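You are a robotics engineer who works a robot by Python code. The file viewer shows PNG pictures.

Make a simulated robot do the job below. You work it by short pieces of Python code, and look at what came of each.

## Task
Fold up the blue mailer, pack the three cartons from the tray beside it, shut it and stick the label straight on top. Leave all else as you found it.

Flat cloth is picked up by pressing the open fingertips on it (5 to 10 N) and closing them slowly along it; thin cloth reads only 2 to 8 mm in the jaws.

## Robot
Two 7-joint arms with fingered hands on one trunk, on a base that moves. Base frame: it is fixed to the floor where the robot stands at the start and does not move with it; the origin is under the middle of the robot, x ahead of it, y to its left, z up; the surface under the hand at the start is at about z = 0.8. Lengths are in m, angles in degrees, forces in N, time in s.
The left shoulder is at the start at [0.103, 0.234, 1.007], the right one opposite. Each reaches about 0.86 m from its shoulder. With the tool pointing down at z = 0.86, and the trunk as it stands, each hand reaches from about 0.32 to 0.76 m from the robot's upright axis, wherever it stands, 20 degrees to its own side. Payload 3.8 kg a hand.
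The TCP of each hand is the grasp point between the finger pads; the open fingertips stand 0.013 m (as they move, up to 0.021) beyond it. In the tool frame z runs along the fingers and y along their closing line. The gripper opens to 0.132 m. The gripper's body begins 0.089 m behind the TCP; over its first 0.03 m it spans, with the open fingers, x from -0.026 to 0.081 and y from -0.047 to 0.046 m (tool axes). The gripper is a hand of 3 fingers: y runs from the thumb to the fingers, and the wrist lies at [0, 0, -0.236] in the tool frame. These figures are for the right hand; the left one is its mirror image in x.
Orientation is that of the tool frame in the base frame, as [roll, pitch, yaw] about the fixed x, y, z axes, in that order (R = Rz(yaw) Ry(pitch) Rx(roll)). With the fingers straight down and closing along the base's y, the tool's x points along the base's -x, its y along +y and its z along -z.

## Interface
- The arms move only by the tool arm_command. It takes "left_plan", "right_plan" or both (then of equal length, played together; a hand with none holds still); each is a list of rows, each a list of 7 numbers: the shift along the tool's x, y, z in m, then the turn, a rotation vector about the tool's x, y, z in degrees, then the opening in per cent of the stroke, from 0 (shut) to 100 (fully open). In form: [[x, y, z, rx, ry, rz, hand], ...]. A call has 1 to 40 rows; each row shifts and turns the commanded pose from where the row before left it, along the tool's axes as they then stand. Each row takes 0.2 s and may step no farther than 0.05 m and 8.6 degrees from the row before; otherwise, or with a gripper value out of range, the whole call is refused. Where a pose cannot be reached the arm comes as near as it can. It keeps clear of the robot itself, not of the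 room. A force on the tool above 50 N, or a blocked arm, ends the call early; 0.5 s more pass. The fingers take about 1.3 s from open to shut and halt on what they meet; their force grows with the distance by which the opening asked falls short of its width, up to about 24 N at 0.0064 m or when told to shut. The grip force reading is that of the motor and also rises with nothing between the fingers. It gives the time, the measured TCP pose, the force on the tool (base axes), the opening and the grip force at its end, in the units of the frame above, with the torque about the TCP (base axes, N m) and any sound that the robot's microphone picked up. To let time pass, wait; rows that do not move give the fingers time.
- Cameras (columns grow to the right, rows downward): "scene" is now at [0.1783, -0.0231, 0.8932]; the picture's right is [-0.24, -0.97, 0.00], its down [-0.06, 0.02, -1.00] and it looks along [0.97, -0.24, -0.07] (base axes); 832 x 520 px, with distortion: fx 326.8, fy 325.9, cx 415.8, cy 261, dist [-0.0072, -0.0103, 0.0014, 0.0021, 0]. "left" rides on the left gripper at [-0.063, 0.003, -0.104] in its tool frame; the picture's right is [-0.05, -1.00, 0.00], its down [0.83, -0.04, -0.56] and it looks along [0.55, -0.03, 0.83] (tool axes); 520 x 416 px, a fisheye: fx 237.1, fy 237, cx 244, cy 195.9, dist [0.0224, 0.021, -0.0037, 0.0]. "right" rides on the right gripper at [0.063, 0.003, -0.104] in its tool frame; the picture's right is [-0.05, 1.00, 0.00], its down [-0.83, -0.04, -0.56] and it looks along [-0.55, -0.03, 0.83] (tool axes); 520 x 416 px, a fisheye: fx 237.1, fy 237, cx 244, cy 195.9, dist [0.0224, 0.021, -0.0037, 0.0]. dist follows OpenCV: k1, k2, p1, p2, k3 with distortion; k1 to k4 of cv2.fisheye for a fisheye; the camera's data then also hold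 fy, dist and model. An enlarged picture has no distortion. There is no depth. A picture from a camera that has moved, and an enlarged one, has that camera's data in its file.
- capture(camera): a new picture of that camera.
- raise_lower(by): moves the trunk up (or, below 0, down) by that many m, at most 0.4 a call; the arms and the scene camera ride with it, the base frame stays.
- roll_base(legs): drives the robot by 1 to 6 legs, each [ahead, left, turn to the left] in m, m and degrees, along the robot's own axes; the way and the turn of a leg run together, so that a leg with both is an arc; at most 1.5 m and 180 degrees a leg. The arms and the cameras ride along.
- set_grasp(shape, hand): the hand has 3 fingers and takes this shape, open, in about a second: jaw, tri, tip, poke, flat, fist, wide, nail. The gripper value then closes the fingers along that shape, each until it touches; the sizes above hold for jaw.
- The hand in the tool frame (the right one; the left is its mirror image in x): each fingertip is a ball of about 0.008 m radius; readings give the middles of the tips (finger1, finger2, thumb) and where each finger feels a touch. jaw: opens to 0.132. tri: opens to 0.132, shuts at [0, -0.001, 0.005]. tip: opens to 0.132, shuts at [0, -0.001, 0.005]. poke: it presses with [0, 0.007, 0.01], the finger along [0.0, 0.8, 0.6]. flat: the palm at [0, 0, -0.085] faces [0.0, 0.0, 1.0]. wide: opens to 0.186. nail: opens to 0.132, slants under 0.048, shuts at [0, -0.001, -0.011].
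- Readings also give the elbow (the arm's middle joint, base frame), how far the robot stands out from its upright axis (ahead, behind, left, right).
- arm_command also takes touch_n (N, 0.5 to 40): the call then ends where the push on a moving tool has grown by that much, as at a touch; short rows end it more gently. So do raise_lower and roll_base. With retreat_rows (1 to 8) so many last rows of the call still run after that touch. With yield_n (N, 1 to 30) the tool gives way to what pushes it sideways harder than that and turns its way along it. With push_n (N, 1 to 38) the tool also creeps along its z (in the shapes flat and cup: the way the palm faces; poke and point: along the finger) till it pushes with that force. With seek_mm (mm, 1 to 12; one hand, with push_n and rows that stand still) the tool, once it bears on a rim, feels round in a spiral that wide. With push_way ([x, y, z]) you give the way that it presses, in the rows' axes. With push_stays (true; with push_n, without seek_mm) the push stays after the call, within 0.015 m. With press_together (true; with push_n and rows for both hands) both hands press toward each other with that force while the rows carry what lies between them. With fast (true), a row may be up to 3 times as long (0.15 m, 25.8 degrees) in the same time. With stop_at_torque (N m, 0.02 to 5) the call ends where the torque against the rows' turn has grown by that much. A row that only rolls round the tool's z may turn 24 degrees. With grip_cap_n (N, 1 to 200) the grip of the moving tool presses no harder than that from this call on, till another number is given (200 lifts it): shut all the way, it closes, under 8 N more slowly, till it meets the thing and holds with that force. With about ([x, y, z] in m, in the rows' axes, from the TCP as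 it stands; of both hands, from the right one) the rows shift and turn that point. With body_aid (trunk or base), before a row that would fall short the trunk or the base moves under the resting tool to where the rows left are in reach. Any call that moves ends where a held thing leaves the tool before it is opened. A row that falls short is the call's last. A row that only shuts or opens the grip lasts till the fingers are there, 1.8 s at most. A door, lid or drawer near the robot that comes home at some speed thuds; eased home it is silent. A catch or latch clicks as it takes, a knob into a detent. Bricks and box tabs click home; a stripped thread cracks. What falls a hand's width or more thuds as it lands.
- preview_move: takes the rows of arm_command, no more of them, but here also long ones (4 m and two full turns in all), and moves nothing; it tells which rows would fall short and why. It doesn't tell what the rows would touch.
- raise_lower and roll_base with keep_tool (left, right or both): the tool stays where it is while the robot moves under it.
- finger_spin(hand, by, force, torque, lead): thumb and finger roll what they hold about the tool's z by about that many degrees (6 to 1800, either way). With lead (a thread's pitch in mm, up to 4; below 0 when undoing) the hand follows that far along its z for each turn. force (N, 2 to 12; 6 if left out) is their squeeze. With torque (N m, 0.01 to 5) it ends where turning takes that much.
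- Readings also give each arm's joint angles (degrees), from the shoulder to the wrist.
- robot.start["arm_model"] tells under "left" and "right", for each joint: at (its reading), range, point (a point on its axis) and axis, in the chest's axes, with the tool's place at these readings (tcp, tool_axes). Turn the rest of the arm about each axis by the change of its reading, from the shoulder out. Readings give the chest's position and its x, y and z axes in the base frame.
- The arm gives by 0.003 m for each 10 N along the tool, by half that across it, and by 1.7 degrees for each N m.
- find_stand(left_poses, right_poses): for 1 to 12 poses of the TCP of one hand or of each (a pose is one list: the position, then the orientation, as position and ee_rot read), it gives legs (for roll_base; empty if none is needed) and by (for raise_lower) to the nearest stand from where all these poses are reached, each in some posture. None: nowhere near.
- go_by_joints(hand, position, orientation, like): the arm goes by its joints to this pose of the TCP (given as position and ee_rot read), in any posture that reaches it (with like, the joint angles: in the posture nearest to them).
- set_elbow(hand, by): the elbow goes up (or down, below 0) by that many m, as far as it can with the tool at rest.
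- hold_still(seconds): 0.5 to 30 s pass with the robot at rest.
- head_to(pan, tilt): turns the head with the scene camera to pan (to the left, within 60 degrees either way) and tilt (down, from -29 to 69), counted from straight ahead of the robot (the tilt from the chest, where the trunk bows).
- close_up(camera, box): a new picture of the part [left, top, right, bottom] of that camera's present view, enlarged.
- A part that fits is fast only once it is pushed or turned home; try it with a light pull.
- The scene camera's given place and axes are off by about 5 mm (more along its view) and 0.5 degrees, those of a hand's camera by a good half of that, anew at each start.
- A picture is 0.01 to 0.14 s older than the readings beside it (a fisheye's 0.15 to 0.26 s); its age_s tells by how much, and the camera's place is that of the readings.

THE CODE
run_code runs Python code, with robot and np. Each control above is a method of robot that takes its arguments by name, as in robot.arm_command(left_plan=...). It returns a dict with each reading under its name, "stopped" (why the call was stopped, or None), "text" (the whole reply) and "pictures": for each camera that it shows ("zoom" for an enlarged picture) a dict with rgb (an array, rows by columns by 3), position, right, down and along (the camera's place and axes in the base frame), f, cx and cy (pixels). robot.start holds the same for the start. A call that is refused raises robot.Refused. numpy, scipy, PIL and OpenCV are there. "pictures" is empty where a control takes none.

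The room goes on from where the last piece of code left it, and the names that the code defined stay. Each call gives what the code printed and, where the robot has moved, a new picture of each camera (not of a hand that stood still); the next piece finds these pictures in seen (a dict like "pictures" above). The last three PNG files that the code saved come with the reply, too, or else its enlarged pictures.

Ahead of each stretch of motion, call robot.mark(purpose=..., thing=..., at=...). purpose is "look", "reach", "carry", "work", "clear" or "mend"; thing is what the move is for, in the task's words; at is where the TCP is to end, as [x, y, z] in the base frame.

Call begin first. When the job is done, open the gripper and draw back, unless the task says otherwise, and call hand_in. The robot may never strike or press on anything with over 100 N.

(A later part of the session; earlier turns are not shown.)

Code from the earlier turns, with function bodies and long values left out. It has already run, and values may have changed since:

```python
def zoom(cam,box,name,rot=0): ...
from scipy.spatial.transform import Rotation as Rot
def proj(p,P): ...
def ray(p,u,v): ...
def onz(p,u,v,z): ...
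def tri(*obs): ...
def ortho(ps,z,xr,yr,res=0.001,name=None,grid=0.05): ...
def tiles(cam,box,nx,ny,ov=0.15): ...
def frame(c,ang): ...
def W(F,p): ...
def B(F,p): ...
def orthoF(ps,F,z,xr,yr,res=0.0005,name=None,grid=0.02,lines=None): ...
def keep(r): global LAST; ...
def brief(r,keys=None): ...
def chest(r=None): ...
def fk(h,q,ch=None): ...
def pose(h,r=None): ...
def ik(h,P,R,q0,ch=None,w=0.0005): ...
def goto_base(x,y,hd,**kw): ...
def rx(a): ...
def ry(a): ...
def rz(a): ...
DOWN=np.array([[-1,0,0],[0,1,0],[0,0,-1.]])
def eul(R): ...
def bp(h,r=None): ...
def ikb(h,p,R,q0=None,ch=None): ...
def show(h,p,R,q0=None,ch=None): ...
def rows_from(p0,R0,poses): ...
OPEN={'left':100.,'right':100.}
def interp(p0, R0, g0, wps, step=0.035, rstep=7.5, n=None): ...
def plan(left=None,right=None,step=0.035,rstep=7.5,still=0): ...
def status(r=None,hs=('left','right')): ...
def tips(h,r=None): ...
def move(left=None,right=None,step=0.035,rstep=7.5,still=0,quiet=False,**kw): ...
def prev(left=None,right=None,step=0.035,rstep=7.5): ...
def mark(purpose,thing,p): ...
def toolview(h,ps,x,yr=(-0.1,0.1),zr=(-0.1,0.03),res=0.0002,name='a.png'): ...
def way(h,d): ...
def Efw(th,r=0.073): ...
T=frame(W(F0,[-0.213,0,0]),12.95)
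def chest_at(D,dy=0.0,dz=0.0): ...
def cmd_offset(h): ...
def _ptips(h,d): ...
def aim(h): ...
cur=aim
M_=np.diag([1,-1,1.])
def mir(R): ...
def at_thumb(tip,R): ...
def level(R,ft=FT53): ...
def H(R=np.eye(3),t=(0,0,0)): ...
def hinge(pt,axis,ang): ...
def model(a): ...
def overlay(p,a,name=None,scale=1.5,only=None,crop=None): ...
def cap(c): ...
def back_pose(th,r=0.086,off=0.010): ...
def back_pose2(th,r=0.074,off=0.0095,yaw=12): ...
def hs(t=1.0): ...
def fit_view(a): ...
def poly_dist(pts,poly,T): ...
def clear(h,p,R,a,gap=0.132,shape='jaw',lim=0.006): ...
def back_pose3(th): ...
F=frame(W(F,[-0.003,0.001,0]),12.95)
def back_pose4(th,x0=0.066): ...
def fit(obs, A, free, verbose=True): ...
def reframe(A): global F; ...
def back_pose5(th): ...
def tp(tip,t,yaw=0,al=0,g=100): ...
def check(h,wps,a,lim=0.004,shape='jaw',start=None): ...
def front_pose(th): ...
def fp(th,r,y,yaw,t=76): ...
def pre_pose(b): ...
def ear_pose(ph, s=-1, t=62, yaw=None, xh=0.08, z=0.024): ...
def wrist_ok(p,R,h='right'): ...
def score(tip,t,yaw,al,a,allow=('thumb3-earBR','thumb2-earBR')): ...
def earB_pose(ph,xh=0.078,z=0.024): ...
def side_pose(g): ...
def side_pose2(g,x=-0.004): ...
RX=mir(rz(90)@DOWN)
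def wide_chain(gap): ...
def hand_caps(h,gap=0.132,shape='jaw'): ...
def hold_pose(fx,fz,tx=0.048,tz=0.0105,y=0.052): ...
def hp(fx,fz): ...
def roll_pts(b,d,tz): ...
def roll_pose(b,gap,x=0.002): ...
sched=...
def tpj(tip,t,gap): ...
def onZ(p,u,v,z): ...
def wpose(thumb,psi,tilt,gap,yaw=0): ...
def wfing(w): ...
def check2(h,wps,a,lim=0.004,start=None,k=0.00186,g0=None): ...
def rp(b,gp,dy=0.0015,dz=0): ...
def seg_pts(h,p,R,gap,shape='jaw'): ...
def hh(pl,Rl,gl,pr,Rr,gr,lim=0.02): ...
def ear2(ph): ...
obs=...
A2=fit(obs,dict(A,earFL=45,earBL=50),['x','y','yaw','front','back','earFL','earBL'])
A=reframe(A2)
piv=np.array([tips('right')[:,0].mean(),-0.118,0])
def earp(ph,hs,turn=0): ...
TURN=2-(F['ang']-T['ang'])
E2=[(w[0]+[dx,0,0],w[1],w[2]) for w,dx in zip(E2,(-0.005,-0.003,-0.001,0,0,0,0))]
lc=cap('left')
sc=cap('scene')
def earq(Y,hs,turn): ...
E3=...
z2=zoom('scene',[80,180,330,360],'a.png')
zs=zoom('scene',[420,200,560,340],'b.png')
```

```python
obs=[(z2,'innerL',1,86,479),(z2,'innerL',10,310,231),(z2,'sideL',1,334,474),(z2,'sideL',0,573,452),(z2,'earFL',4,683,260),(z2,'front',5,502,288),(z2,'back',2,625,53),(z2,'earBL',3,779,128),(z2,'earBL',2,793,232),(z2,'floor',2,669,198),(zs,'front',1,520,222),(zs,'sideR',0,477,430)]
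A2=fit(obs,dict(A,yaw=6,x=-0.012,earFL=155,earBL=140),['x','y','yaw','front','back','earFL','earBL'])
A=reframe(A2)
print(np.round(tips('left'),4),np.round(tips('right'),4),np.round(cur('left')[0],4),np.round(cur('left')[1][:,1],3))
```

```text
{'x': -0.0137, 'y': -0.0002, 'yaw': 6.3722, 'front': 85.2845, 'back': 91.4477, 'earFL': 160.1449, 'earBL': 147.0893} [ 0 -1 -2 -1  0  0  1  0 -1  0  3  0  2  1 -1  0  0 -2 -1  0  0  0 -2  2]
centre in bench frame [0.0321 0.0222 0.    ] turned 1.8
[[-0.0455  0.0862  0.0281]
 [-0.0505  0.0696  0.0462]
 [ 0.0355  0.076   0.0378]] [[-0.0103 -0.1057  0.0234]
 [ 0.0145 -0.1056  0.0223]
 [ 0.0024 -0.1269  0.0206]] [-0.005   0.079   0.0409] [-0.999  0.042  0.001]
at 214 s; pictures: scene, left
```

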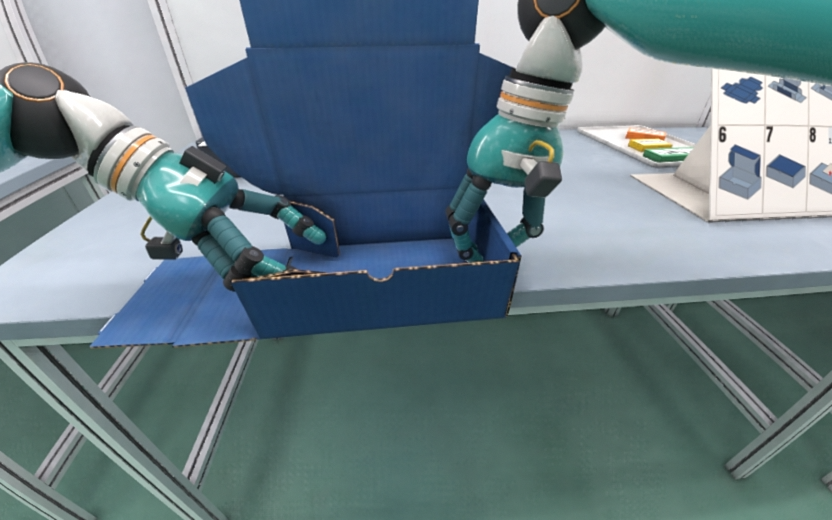

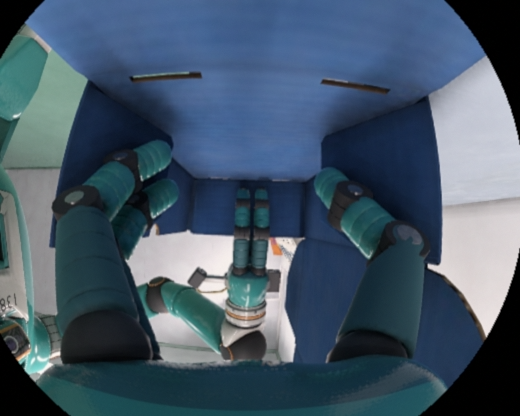

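```python
Rq=rz(-3)@rx(-50)@RX
ER=[(np.array([-0.002,0.090,0.041]),Rq,0.066/0.00186),(np.array([-0.001,0.105,0.041]),Rq,0.054/0.00186),(np.array([0,0.125,0.043]),Rq,0.050/0.00186),(np.array([0,0.155,0.052]),Rq,0.050/0.00186)]
mark('clear','mailer left ears',ER[-1][0])
r=move(left=ER,step=0.012)
GL=0.132/0.186*100
def mL(w): return (M_@w[0],mir(w[1]),w[2]*0.132/0.186)
def rpose(thumb,psi,tilt,gap,yaw=0):
    R=rz(yaw)@rx(psi)@ry(tilt)@RX
    return (np.array(thumb,float)-R@np.array([0,-(gap/2+0.009),0.004]),R,gap/0.132*100)
def rfing(w): return [np.round(w[0]+w[1]@np.array([x,w[2]*0.00066+0.008,0.005]),4) for x in (-0.012,0.012)]
HR=rpose([0.052,0.158,0.0105],15,2.5,0.088); print(np.round(HR[0],3),rfing(HR))
A.update(earFL=84,earBL=82)
print(clear('right',HR[0],HR[1],dict(A,innerL=112),0.088,lim=0.008))
for b in (0,60,100,112):
    w=mL(pre_pose(b)); print(b,np.round(w[0],3),clear('left',w[0],w[1],dict(A,innerL=b),0.132),hh(w[0],w[1],0.132,HR[0],HR[1],0.088,0.03))
lc=cap('left'); overlay(lc,A,'b.png',2); sc=cap('scene'); overlay(sc,A,'a.png')
```

```text
t 215.8 stopped: None
  left p [ -1.3 155.8  53.2] z [-0.04 -0.76 -0.64] y [-1.    0.05 -0.  ] F [ 0.1  0.3 -0.1] T [ 0.01 -0.   -0.02] gap 0.0499 grip 0.0 q [ 48  54 -39  83 -69  67  16]
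   right_touch : [[0.0104, 0.004, 0.0031], [-0.0125, 0.0057, 0.0029], [0.0, -0.0047, 0.0043]]
   left joints allow a turn about the tool's z of : [190.0, -220.0]
[-0.001  0.156  0.017] [array([-0.0529,  0.1687,  0.0171]), array([-0.0529,  0.1455,  0.0109])]
{'fing1-earFL': -4, 'fing2-earFL': 3, 'fing3-sideL': 0, 'fing1-innerL': 8, 'thumb3-sideL': -1, 'thumb3-table': 2}
0 [-0.051  0.254  0.063] {'thumb2-innerL': -5, 'thumb3-innerL': -4} {}
60 [-0.051  0.225  0.126] {'thumb3-innerL': -2} {}
100 [-0.051  0.179  0.14 ] {'thumb3-innerL': -3} {'fing3|wrist': 18, 'thumb3|fing2': 24, 'thumb3|fing1': 24, 'thumb3|fing3': 29}
112 [-0.051  0.165  0.138] {'thumb3-innerL': -3} {'fing3|wrist': 7, 'thumb3|fing2': 11, 'thumb3|fing1': 11, 'thumb3|fing3': 19, 'fing2|wrist': 22, 'fing3|body': 26}
at 216 s; pictures: scene, left, b.png, a.png
```

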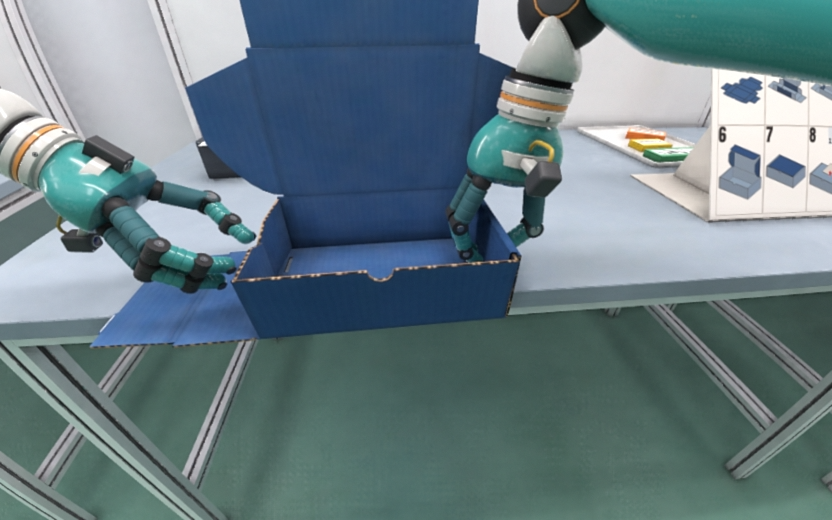

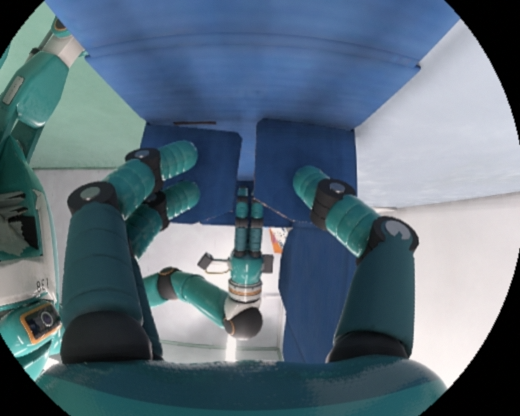

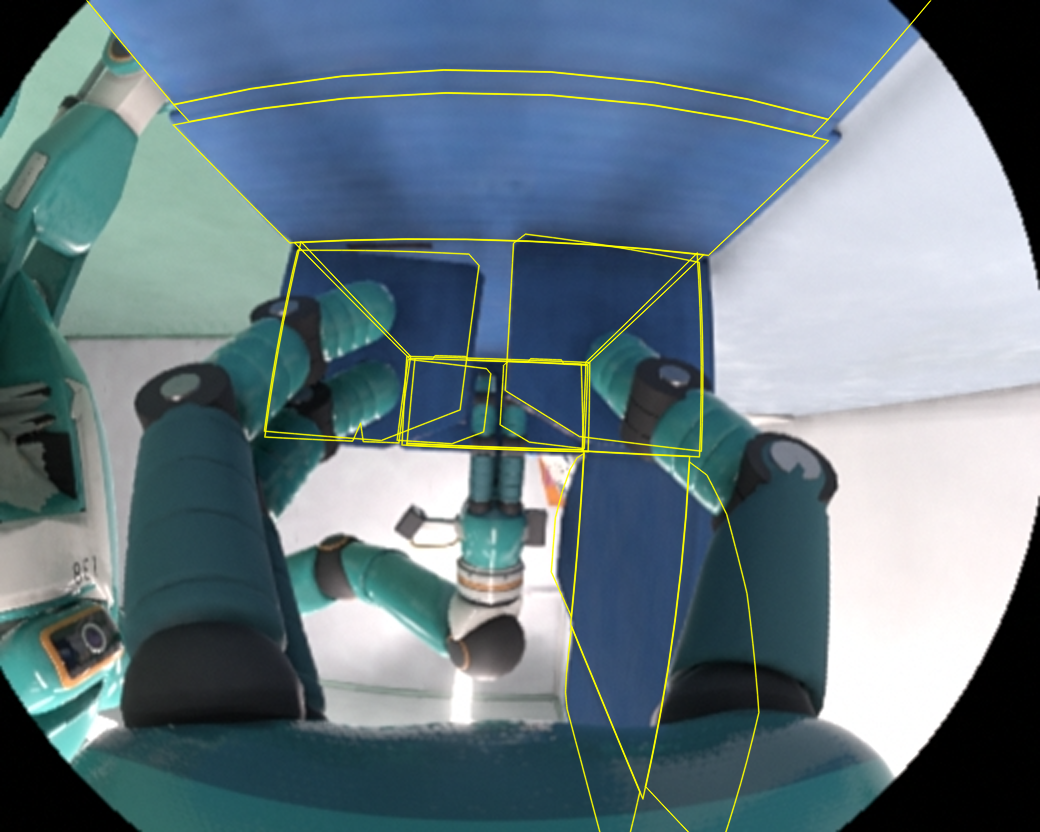

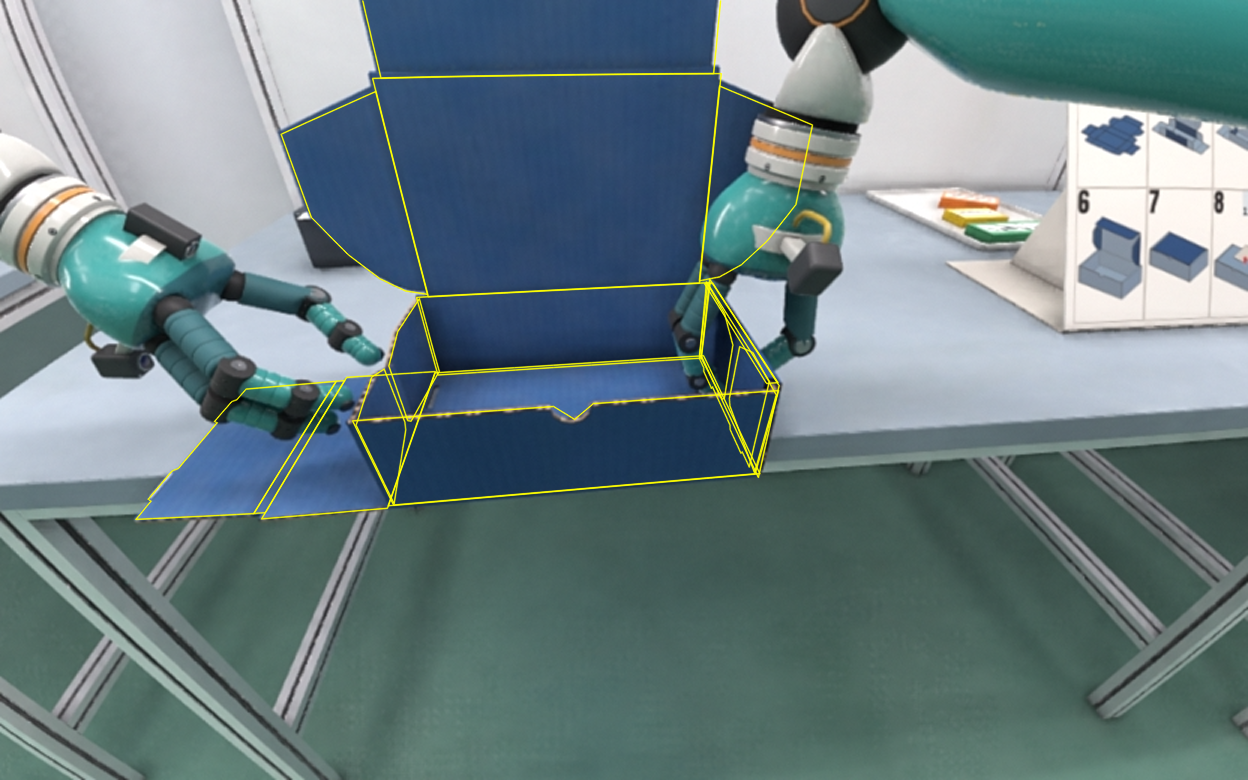

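```python
A.update(earFL=88,earBL=84)
def ltp(tip,t,yaw=0): return mL(tp(M_@np.array(tip,float),t,yaw))
def lpre(b):
    d=0.063; off=np.interp(b,[0,30,60],[0.019,0.012,0.0095]); a=np.radians(b)
    return ltp([-0.051,0.199+d*np.cos(a)+off*np.sin(a),0.0015+d*np.sin(a)-off*np.cos(a)],np.interp(b,[0,112],[81,82]),-4)
p0,R0=cur('left'); Rs=lpre(0)[1]
Rm=R0@Rot.from_rotvec(Rot.from_matrix(R0.T@Rs).as_rotvec()*0.3).as_matrix()
WL=[(np.array([-0.015,0.225,0.095]),Rm,0.08/0.00186),ltp([-0.051,0.305,0.022],81,-4),ltp([-0.051,0.298,-0.014],81,-4),lpre(0)]
check2('left',WL,A,lim=0.005)
pr,Rr=cur('right')
WR=[(pr+[0,0,0.012],Rr,0.036/0.00132),(np.array([0,-0.117,0.102]),rx(6)@DOWN,0.04/0.00132),(np.array([-0.002,0.10,0.108]),HR[1],0.084/0.00132),(HR[0]+[0,0,0.07],HR[1],HR[2]),(HR[0]+[0,0,0.005],HR[1],HR[2])]
OPEN['right']=0.012/0.00132
check2('right',WR,A,lim=0.004,k=0.00132)
prev(left=WL,right=WR)
for b in (100,112): w=lpre(b); print(hh(w[0],w[1],0.132,HR[0],HR[1],0.088,0.03))
print(np.round(B(F,onz(sc,86,156,0.8)),3),np.round(B(F,onz(sc,2,172,0.8)),3),np.round(B(F,onz(sc,2,262,0.8)),3))
```

```text
31 [-0.05   0.263  0.059] {'thumb2-innerL': 4, 'thumb3-innerL': 3}
   32 [-0.05   0.254  0.058] {'thumb2-innerL': -1, 'thumb3-innerL': 0}
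   26 [-0.002  0.072  0.107] {'thumb1-lid': 3, 'thumb2-lid': 3}
   27 [-0.002  0.081  0.107] {'thumb1-lid': 1, 'thumb2-lid': 2}
   28 [-0.002  0.091  0.108] {'thumb1-lid': 1, 'thumb2-lid': 1}
   29 [-0.002  0.1    0.108] {'thumb1-lid': 0, 'thumb2-lid': 0}
   30 [-0.002  0.109  0.104] {'thumb1-lid': 0, 'thumb1-flapL': 4, 'thumb2-lid': 0}
   31 [-0.002  0.119  0.101] {'thumb1-lid': -1, 'thumb1-flapL': -1, 'thumb2-lid': 0, 'thumb2-flapL': 0}
   32 [-0.001  0.128  0.097] {'thumb1-lid': 3, 'thumb1-flapL': -1, 'thumb2-lid': 4, 'thumb2-flapL': 0}
   33 [-0.001  0.138  0.094] {'thumb1-flapL': -1, 'thumb2-flapL': 0}
   34 [-0.001  0.147  0.09 ] {'thumb1-flapL': -1, 'thumb2-flapL': -1}
   35 [-0.001  0.156  0.087] {'thumb1-flapL': -1, 'thumb2-flapL': -1}
   36 [-0.001  0.156  0.076] {'thumb1-flapL': -1, 'thumb2-flapL': -1}
   37 [-0.001  0.156  0.065] {'thumb1-flapL': -1, 'thumb2-flapL': 0}
   38 [-0.001  0.156  0.054] {'thumb1-flapL': 1, 'thumb2-flapL': 2}
   40 [-0.001  0.156  0.032] {'fing1-earFL': 3}
   41 [-0.001  0.156  0.022] {'fing1-earFL': 0}
20 rows; every row is in reach
left fingertips at the last pose, as now bent (base frame): [[0.259, 0.035, 0.89], [0.281, 0.043, 0.89], [0.266, 0.05, 0.824]]
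right fingertips at the last pose, as now bent (base frame): [[0.334, -0.047, 0.815], [0.328, -0.024, 0.821], [0.351, -0.03, 0.818]]
{'thumb3|fing2': 24, 'thumb3|fing1': 25, 'thumb3|fing3': 29}
{'thumb3|fing2': 12, 'thumb3|fing1': 12, 'thumb3|fing3': 18, 'fing3|wrist': 25}
[0.554 0.694 0.   ] [0.481 0.839 0.   ] [0.096 0.503 0.   ]
at 216 s; pictures: scene
```

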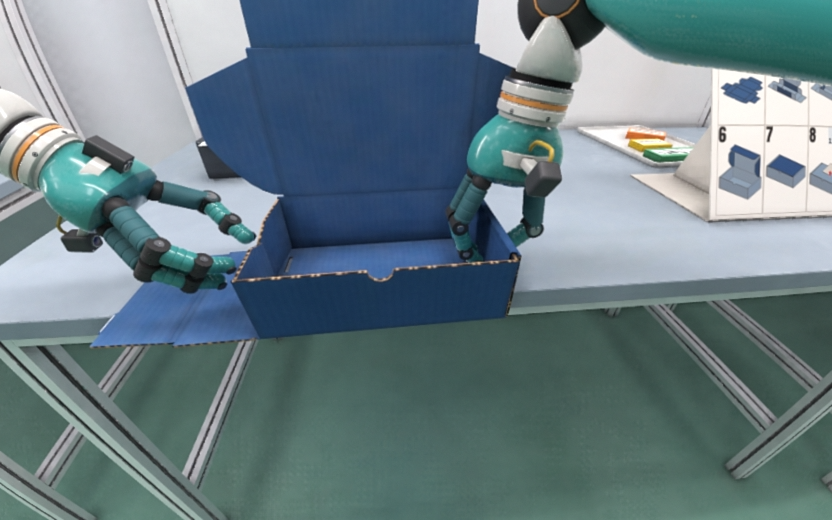

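```python
HR=rpose([0.045,0.158,0.0105],15,3.5,0.078); print(rfing(HR))
WR=[(pr+[0,0,0.012],Rr,0.036/0.00132),(np.array([0,-0.117,0.102]),rx(6)@DOWN,0.04/0.00132),(np.array([-0.008,0.10,0.108]),HR[1],0.072/0.00132),(HR[0]+[-0.004,0,0.07],HR[1],HR[2]),(HR[0]+[0,0,0.004],HR[1],HR[2])]
check2('right',WR,A,lim=0.004,k=0.00132)
mark('reach','mailer left side wall',lpre(0)[0])
r=move(left=WL,right=WR,still=1,grip_cap_n=200)
mark('work','mailer left outer wall (hold down)',HR[0])
r=move(right=[(None,None,None)],still=4,push_n=20,push_stays=True,push_way=way('right',[0,0,-1]))
print(np.round(tips('left'),4)); print(np.round(tips('right'),4))
lc=cap('left'); overlay(lc,A,'b.png',2); sc=cap('scene'); overlay(sc,A,'a.png')
```

```text
[array([-0.0499,  0.1683,  0.0182]), array([-0.0499,  0.1452,  0.012 ])]
   39 [-0.003  0.156  0.032] {'fing1-earFL': 3}
   40 [-0.003  0.156  0.021] {'fing1-earFL': 0, 'thumb3-sideL': 3}
t 220.2 stopped: None
  left p [-50.5 252.7  58.6] z [ 0.07 -0.98 -0.16] y [ 0.01 -0.16  0.99] F [-0.1 -0.1 -0.1] T [-0.01 -0.02  0.  ] gap 0.1322 grip 0.0 q [ 30  61 -37  72 -25  73  70]
  right p [ -2.4 155.2  22.6] z [-0.06  0.25 -0.97] y [-1.   -0.01  0.06] F [ 0.3  0.4 -0.9] T [-0.01 -0.01 -0.03] gap 0.076 grip 0.1 q [  84    2  -62   47   76  -77 -125]
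   left joints allow a turn about the tool's z of : [260.0, -120.0]
   right joints allow a turn about the tool's z of : [300.0, -40.0]
t 221.6 stopped: None
  right p [ -2.2 155.8  18.9] z [-0.04  0.26 -0.97] y [-1.   -0.01  0.04] F [-1.2 -3.8 21.7] T [-0.15 -0.5  -0.14] gap 0.0768 grip 0.1 q [  83    2  -62   48   75  -76 -125]
   left_mean force : [0.05, 0.19, -0.01]
   right_mean force : [-0.34, -2.3, 16.29]
   right_still pressing with : 20
   right_touch : [[0.0162, 0.0494, 0.0141], None, [0.0052, -0.0523, 0.0133]]
   right joints allow a turn about the tool's z of : [310.0, -40.0]
[[-0.0617  0.2331  0.1282]
 [-0.038   0.2364  0.129 ]
 [-0.0519  0.2599 -0.018 ]]
[[-0.0492  0.1443  0.0128]
 [-0.0483  0.1676  0.0198]
 [ 0.0445  0.1576  0.0132]]
at 222 s; pictures: scene, right, left, b.png, a.png
```

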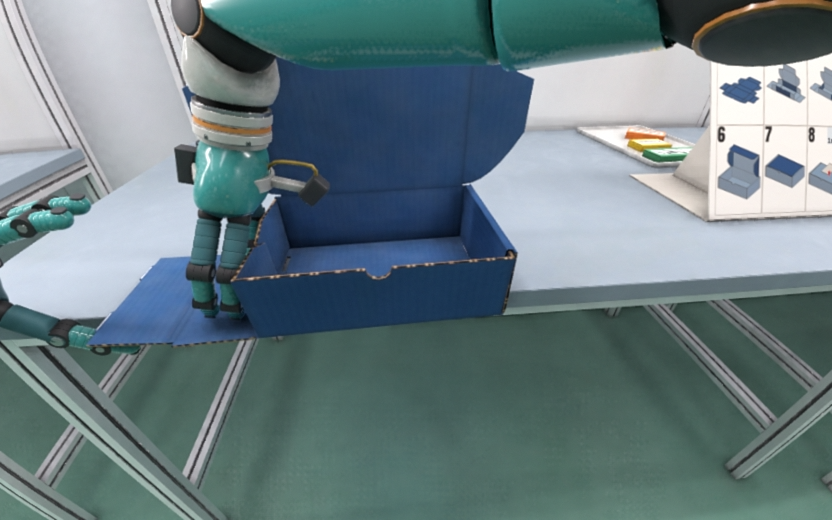

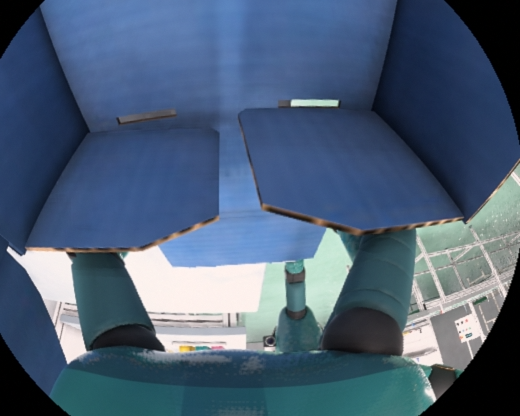

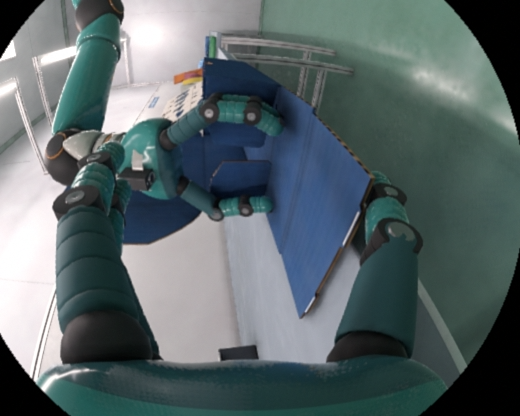

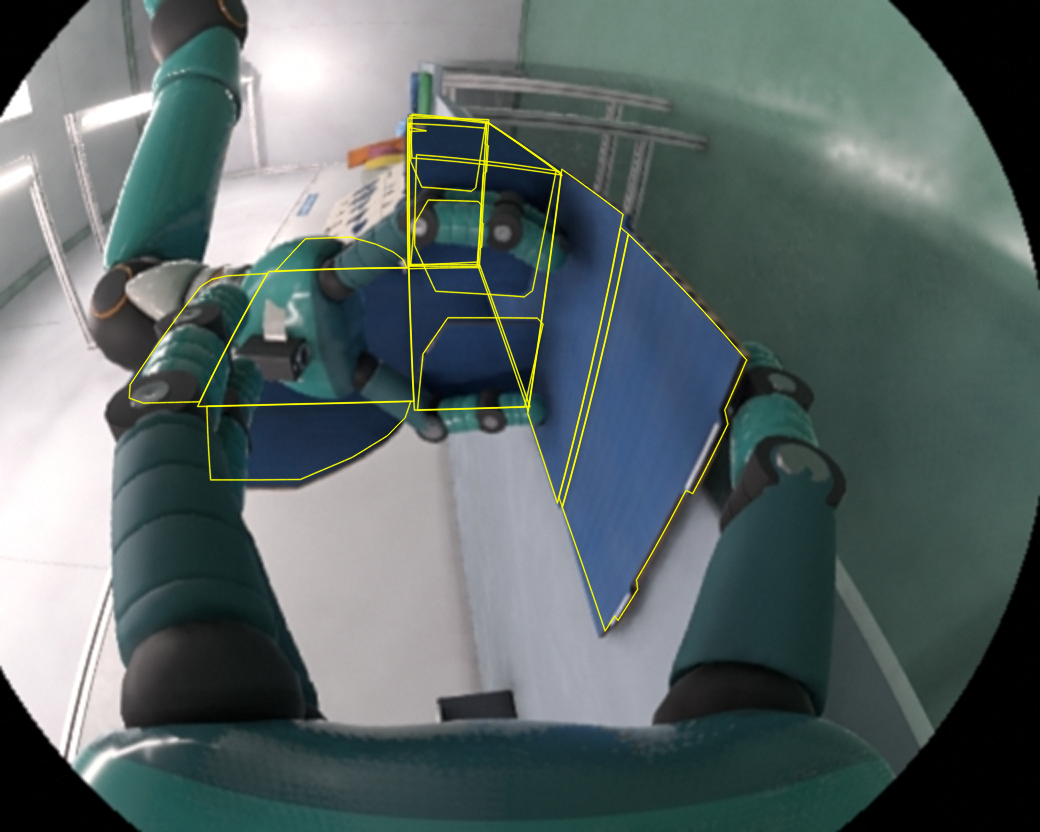

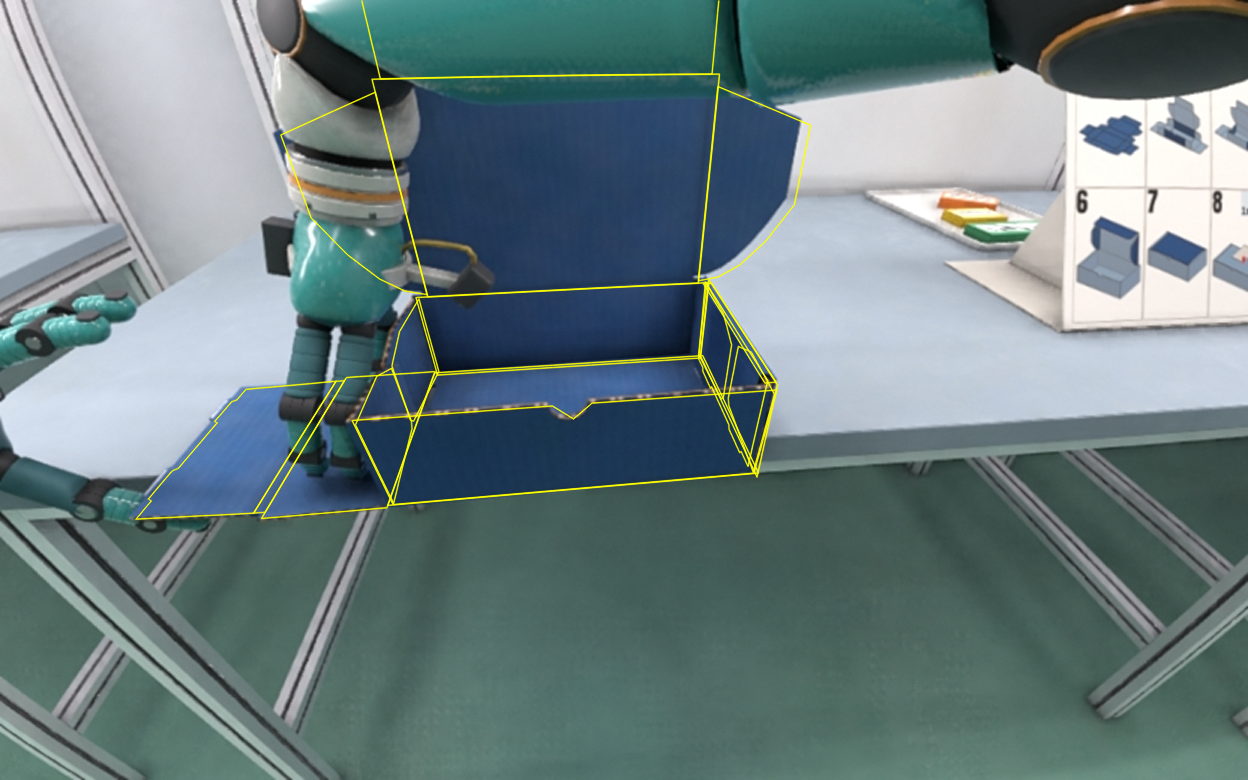

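```python
WL=[lpre(b) for b in (10,20,30,42,54,66,78,90,102,112)]
mark('work','mailer left inner wall (break the creases)',WL[-1][0])
r=move(left=WL,step=0.014,still=1)
status(hs=('right',)); print(np.round(tips('left'),4))
A.update(innerL=112,stripL=56)
lc=cap('left'); overlay(lc,A,'b.png',2); sc=cap('scene'); overlay(sc,A,'a.png')
```

```text
t 224.7 stopped: None
  left p [-51.7 177.6 139. ] z [ 0.07 -0.99 -0.14] y [ 0.01 -0.14  0.99] F [1.3 1.3 0.5] T [ 0.08 -0.    0.  ] gap 0.1322 grip 0.1 q [ 33  66 -36  92 -25  58  81]
   left_touch : [None, None, [-0.0052, -0.0807, 0.0122]]
   right_still pressing with : 20
   right_touch : [[0.0159, 0.049, 0.0143], None, [0.0055, -0.0531, 0.0132]]
   left joints allow a turn about the tool's z of : [280.0, -150.0]
t 224.7 stopped: None
  right p [ -3.  154.6  19.6] z [-0.04  0.25 -0.97] y [-1.   -0.01  0.04] F [-3.3 -4.6 19.9] T [-0.18 -0.47 -0.16] gap 0.0789 grip 0.2 q [  83    2  -62   48   75  -76 -125]
   left_touch : [None, None, [-0.0052, -0.0807, 0.0122]]
   right_still pressing with : 20
   right_touch : [[0.0159, 0.049, 0.0143], None, [0.0055, -0.0531, 0.0132]]
   left joints allow a turn about the tool's z of : [280.0, -150.0]
[[-0.0623  0.16    0.2113]
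 [-0.0386  0.1632  0.2121]
 [-0.052   0.1828  0.0665]]
at 225 s; pictures: scene, left, b.png, a.png
```

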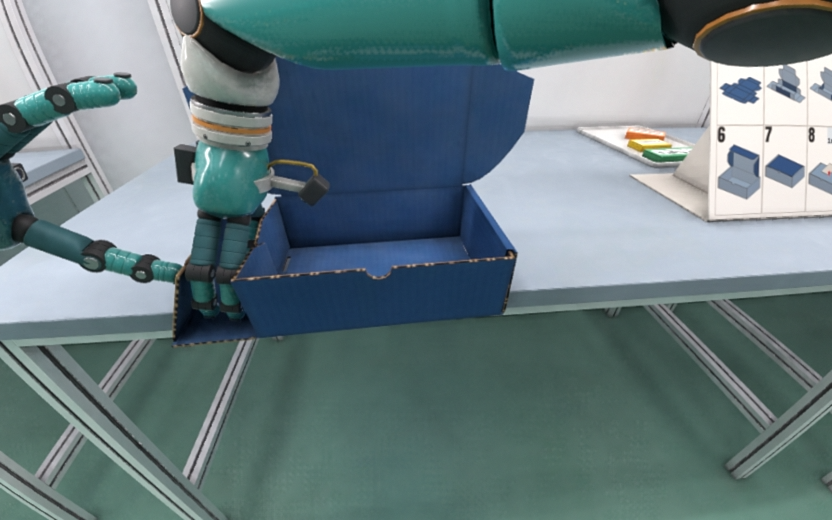

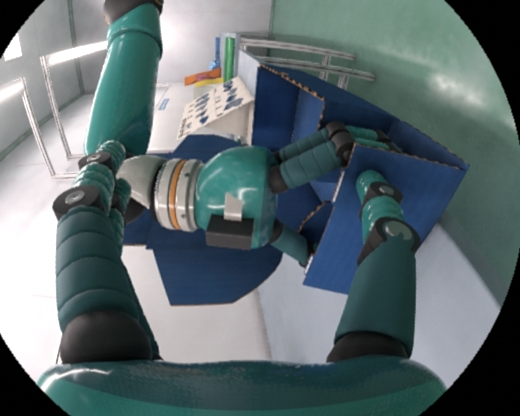

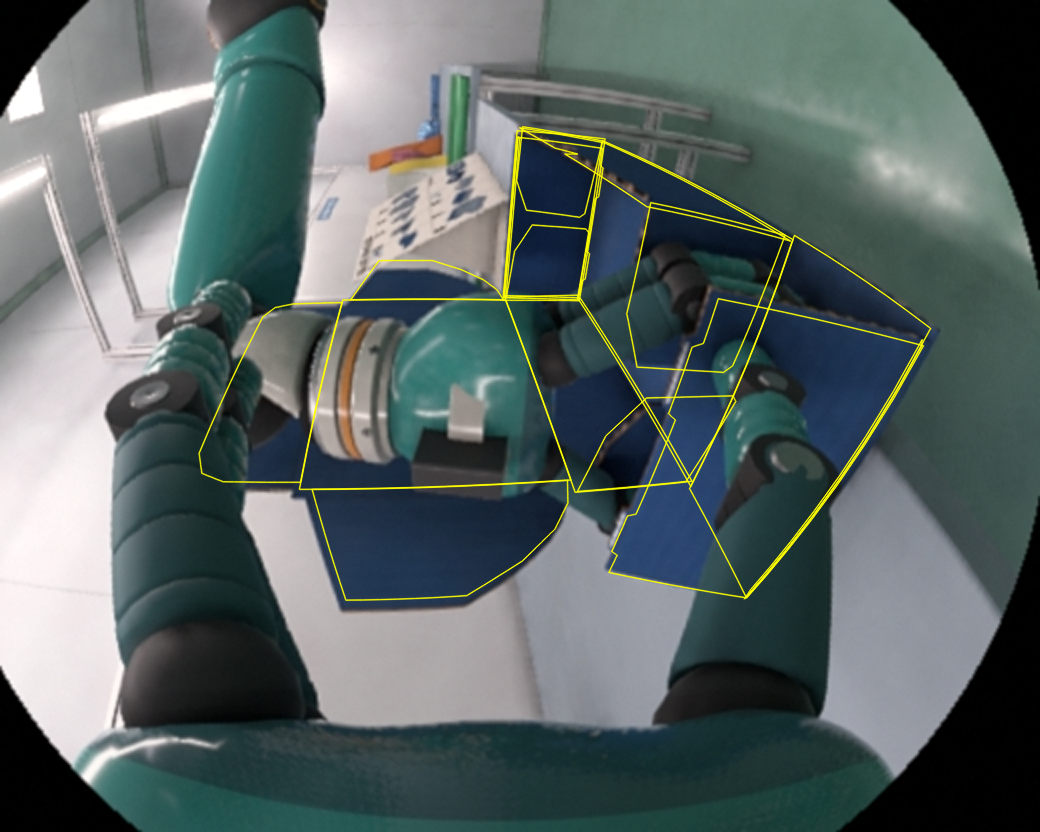

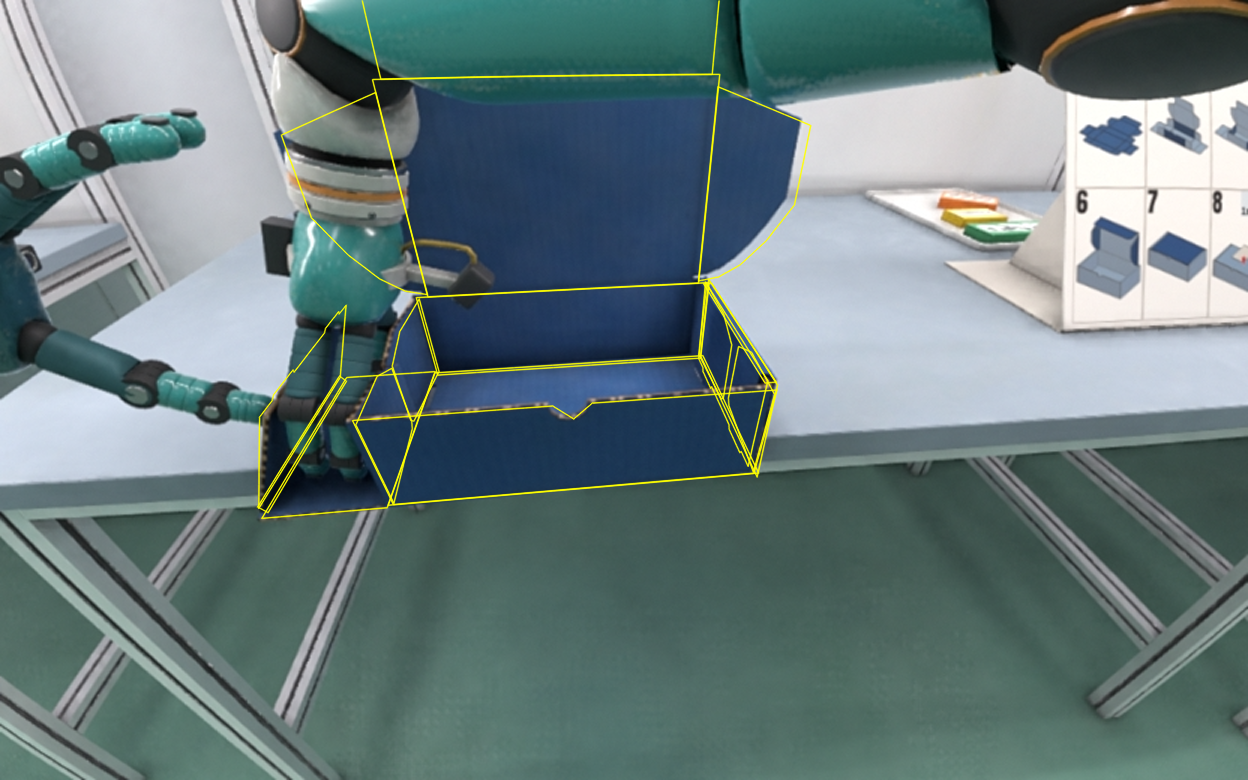

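```python
def lside(g):
    r=np.interp(g,[0,90],[0.059,0.051]); off=np.interp(g,[0,30,60],[0.018,0.011,0.0095]); a=np.radians(g)
    return ltp([np.interp(g,[30,85],[-0.052,0.0]),0.1205+r*np.cos(a)+off*np.sin(a),0.0015+r*np.sin(a)-off*np.cos(a)],np.interp(g,[0,50,90],[82,80,72]),np.interp(g,[0,90],[-3,0]))
def lroll(b,gp,dy=0): 
    w=mL(roll_pose(b,gp,x=0.0)[0]); return (w[0]+[0,dy,0],w[1],w[2])
A.update(innerL=47,stripL=23)
WL=[lpre(95),lpre(75),lpre(55),lpre(35),ltp([-0.052,0.232,-0.006],82,-3),ltp([-0.052,0.205,-0.016],82,-3),lside(0)]
check2('left',WL[3:],A,lim=0.003,start=WL[3][:2])
HF=rpose([0.045,-0.015,0.0105],5,2.5,0.078); print(rfing(HF))
pr,Rr=cur('right')
WR=[(pr+[-0.002,0.004,0.088],Rr,None),(np.array([-0.006,0.09,0.102]),Rr,None),(HF[0]+[-0.003,0.01,0.07],HF[1],None),(HF[0]+[0,0,0.004],HF[1],None)]
check2('right',WR,A,lim=0.003,k=0.00132)
print([(n,np.round(P_.mean(0),3)) for n,P_,rad in seg_pts('right',HF[0],HF[1],0.078) if n in('cam2','box')])
for g in (0,15,30,50,70,88):
    w=lside(g); print(g,np.round(w[0],3),clear('left',w[0],w[1],dict(A,sideL=g),0.132,lim=0.003),hh(w[0],w[1],0.132,HF[0],HF[1],0.078,0.03))
for b,gp in sched:
    w=lroll(b,gp); print(b,hh(w[0],w[1],gp,HF[0],HF[1],0.078,0.03))
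prev(left=WL+[lside(g) for g in (15,30,50,70,88)]+[lroll(b,gp) for b,gp in sched[::2]],step=0.05,rstep=8.5)
```

```text
9 [-0.052  0.181  0.059] {'thumb2-stripL': 2, 'thumb2-innerL': 2, 'thumb3-sideL': 3, 'thumb3-stripL': 3, 'thumb3-innerL': 3}
   10 [-0.052  0.173  0.059] {'thumb2-sideL': -1, 'thumb2-stripL': -1, 'thumb2-innerL': -1, 'thumb3-sideL': 0, 'thumb3-stripL': 0, 'palm-innerL': 3}
[array([-0.05  , -0.0033,  0.0147]), array([-0.05  , -0.0272,  0.0126])]
   0 [-0.003  0.156  0.021] {'fing1-earFL': -1, 'thumb3-sideL': 3}
   1 [-0.004  0.156  0.032] {'fing1-earFL': 3}
[('box', array([0.002, 0.014, 0.135])), ('cam2', array([-0.   , -0.092,  0.118]))]
0 [-0.052  0.173  0.059] {'thumb2-sideL': -1, 'thumb2-stripL': -1, 'thumb2-innerL': -1, 'thumb3-sideL': 0, 'thumb3-stripL': 0, 'palm-innerL': 3} {}
15 [-0.052  0.173  0.078] {'thumb2-sideL': 1, 'thumb2-stripL': 1, 'thumb2-innerL': 3, 'thumb3-sideL': 1, 'thumb3-stripL': 1} {}
30 [-0.052  0.167  0.095] {'thumb2-sideL': 2, 'thumb2-stripL': 2, 'thumb3-sideL': 0, 'thumb3-stripL': 2} {}
50 [-0.033  0.154  0.112] {'thumb3-sideL': -1} {}
70 [-0.014  0.133  0.122] {'thumb3-sideL': -1} {}
88 [0.    0.113 0.125] {'thumb3-earBL': -2, 'thumb3-sideL': -1} {}
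45 {}
57 {}
69 {}
81 {}
93 {}
105 {'fing1|box': 25, 'fing2|box': 25}
117 {'fing1|box': 19, 'fing2|box': 20}
129 {'fing1|box': 19, 'fing2|box': 20}
141 {'fing1|box': 23, 'fing2|box': 25}
153 {'palm|box': 26, 'fing1|box': 27}
163 {'palm|box': 20, 'body|box': 26, 'fing1|box': 28}
171 {'palm|box': 18, 'body|box': 23, 'wrist|box': 29, 'fing1|box': 29}
24 rows; left hand would fall short: row 11, 12, 23, 24 (row 11: the arm would meet the other arm; short by 0.03 m and 4.0 degrees; the last pose is in reach with the trunk moved by -0.15 m; with body_aid the robot looks for a place from which the rows are in reach)
left fingertips at the last pose, as now bent (base frame): [[0.36, -0.151, 0.829], [0.383, -0.145, 0.83], [0.335, -0.007, 0.849]]
at 225 s; pictures: scene
```

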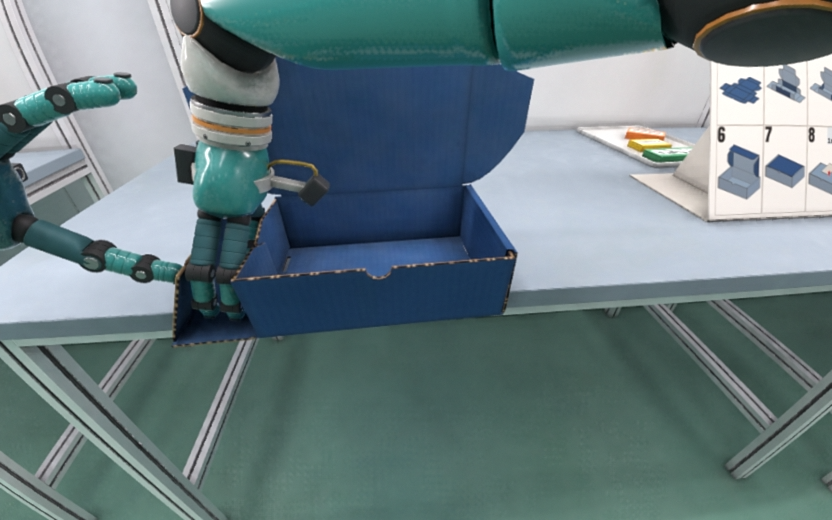

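```python
mark('clear','mailer left inner wall',WL[3][0])
r=move(left=WL[:4],step=0.025,quiet=True)
WL2=[ltp([-0.052,0.240,0.0],82,-3),ltp([-0.052,0.215,-0.016],82,-3),ltp([-0.052,0.182,-0.0185],82,-3)]
mark('reach','mailer floor and left side wall',HF[0])
r=move(left=WL2,right=WR,still=1)
mark('work','mailer floor (hold down)',HF[0])
r=move(right=[(None,None,None)],still=4,push_n=22,push_stays=True,push_way=way('right',[0,0,-1]))
print(np.round(tips('left'),4)); print(np.round(tips('right'),4))
lc=cap('left'); overlay(lc,A,'b.png',2); sc=cap('scene'); overlay(sc,A,'a.png'); rc=cap('right'); overlay(rc,A,'c.png',2)
```

```text
t 230.1 stopped: None
  left p [-50.1 175.9  55.4] z [ 0.05 -0.99 -0.14] y [ 0.   -0.14  0.99] F [-0.2 -0.1 -0.6] T [ 0.03 -0.01  0.01] gap 0.131 grip 0.1 q [ 31  56 -39  79 -29  64  73]
  right p [ -4.6 -16.7  21.9] z [-0.05  0.08 -1.  ] y [-1.   -0.    0.05] F [ 0.5 -1.1  0.8] T [-0.02  0.03 -0.02] gap 0.0789 grip 0.1 q [  76   26  -63   75   73  -87 -121]
   left joints allow a turn about the tool's z of : [260.0, -150.0]
   right joints allow a turn about the tool's z of : [320.0, -50.0]
t 231.6 stopped: None
  right p [ -1.1 -17.7  17.4] z [-0.02  0.08 -1.  ] y [-1.    0.    0.02] F [-3.1 -2.1 22.6] T [-0.17 -0.71 -0.12] gap 0.0774 grip 0.1 q [  75   26  -63   76   72  -86 -120]
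   left_mean force : [0.06, 0.2, -0.11]
   right_mean force : [-1.4, -2.66, 17.04]
   right_still pressing with : 22
   right_touch : [[0.0164, 0.0495, 0.0148], None, [0.0048, -0.0517, 0.013]]
   right joints allow a turn about the tool's z of : [340.0, -50.0]
[[-0.0643  0.1587  0.1271]
 [-0.0405  0.1615  0.1279]
 [-0.0529  0.1835 -0.0207]]
[[-0.0495 -0.029   0.0121]
 [-0.0483 -0.0059  0.0147]
 [ 0.0453 -0.0174  0.0127]]
at 232 s; pictures: scene, right, left, b.png, a.png, c.png
```

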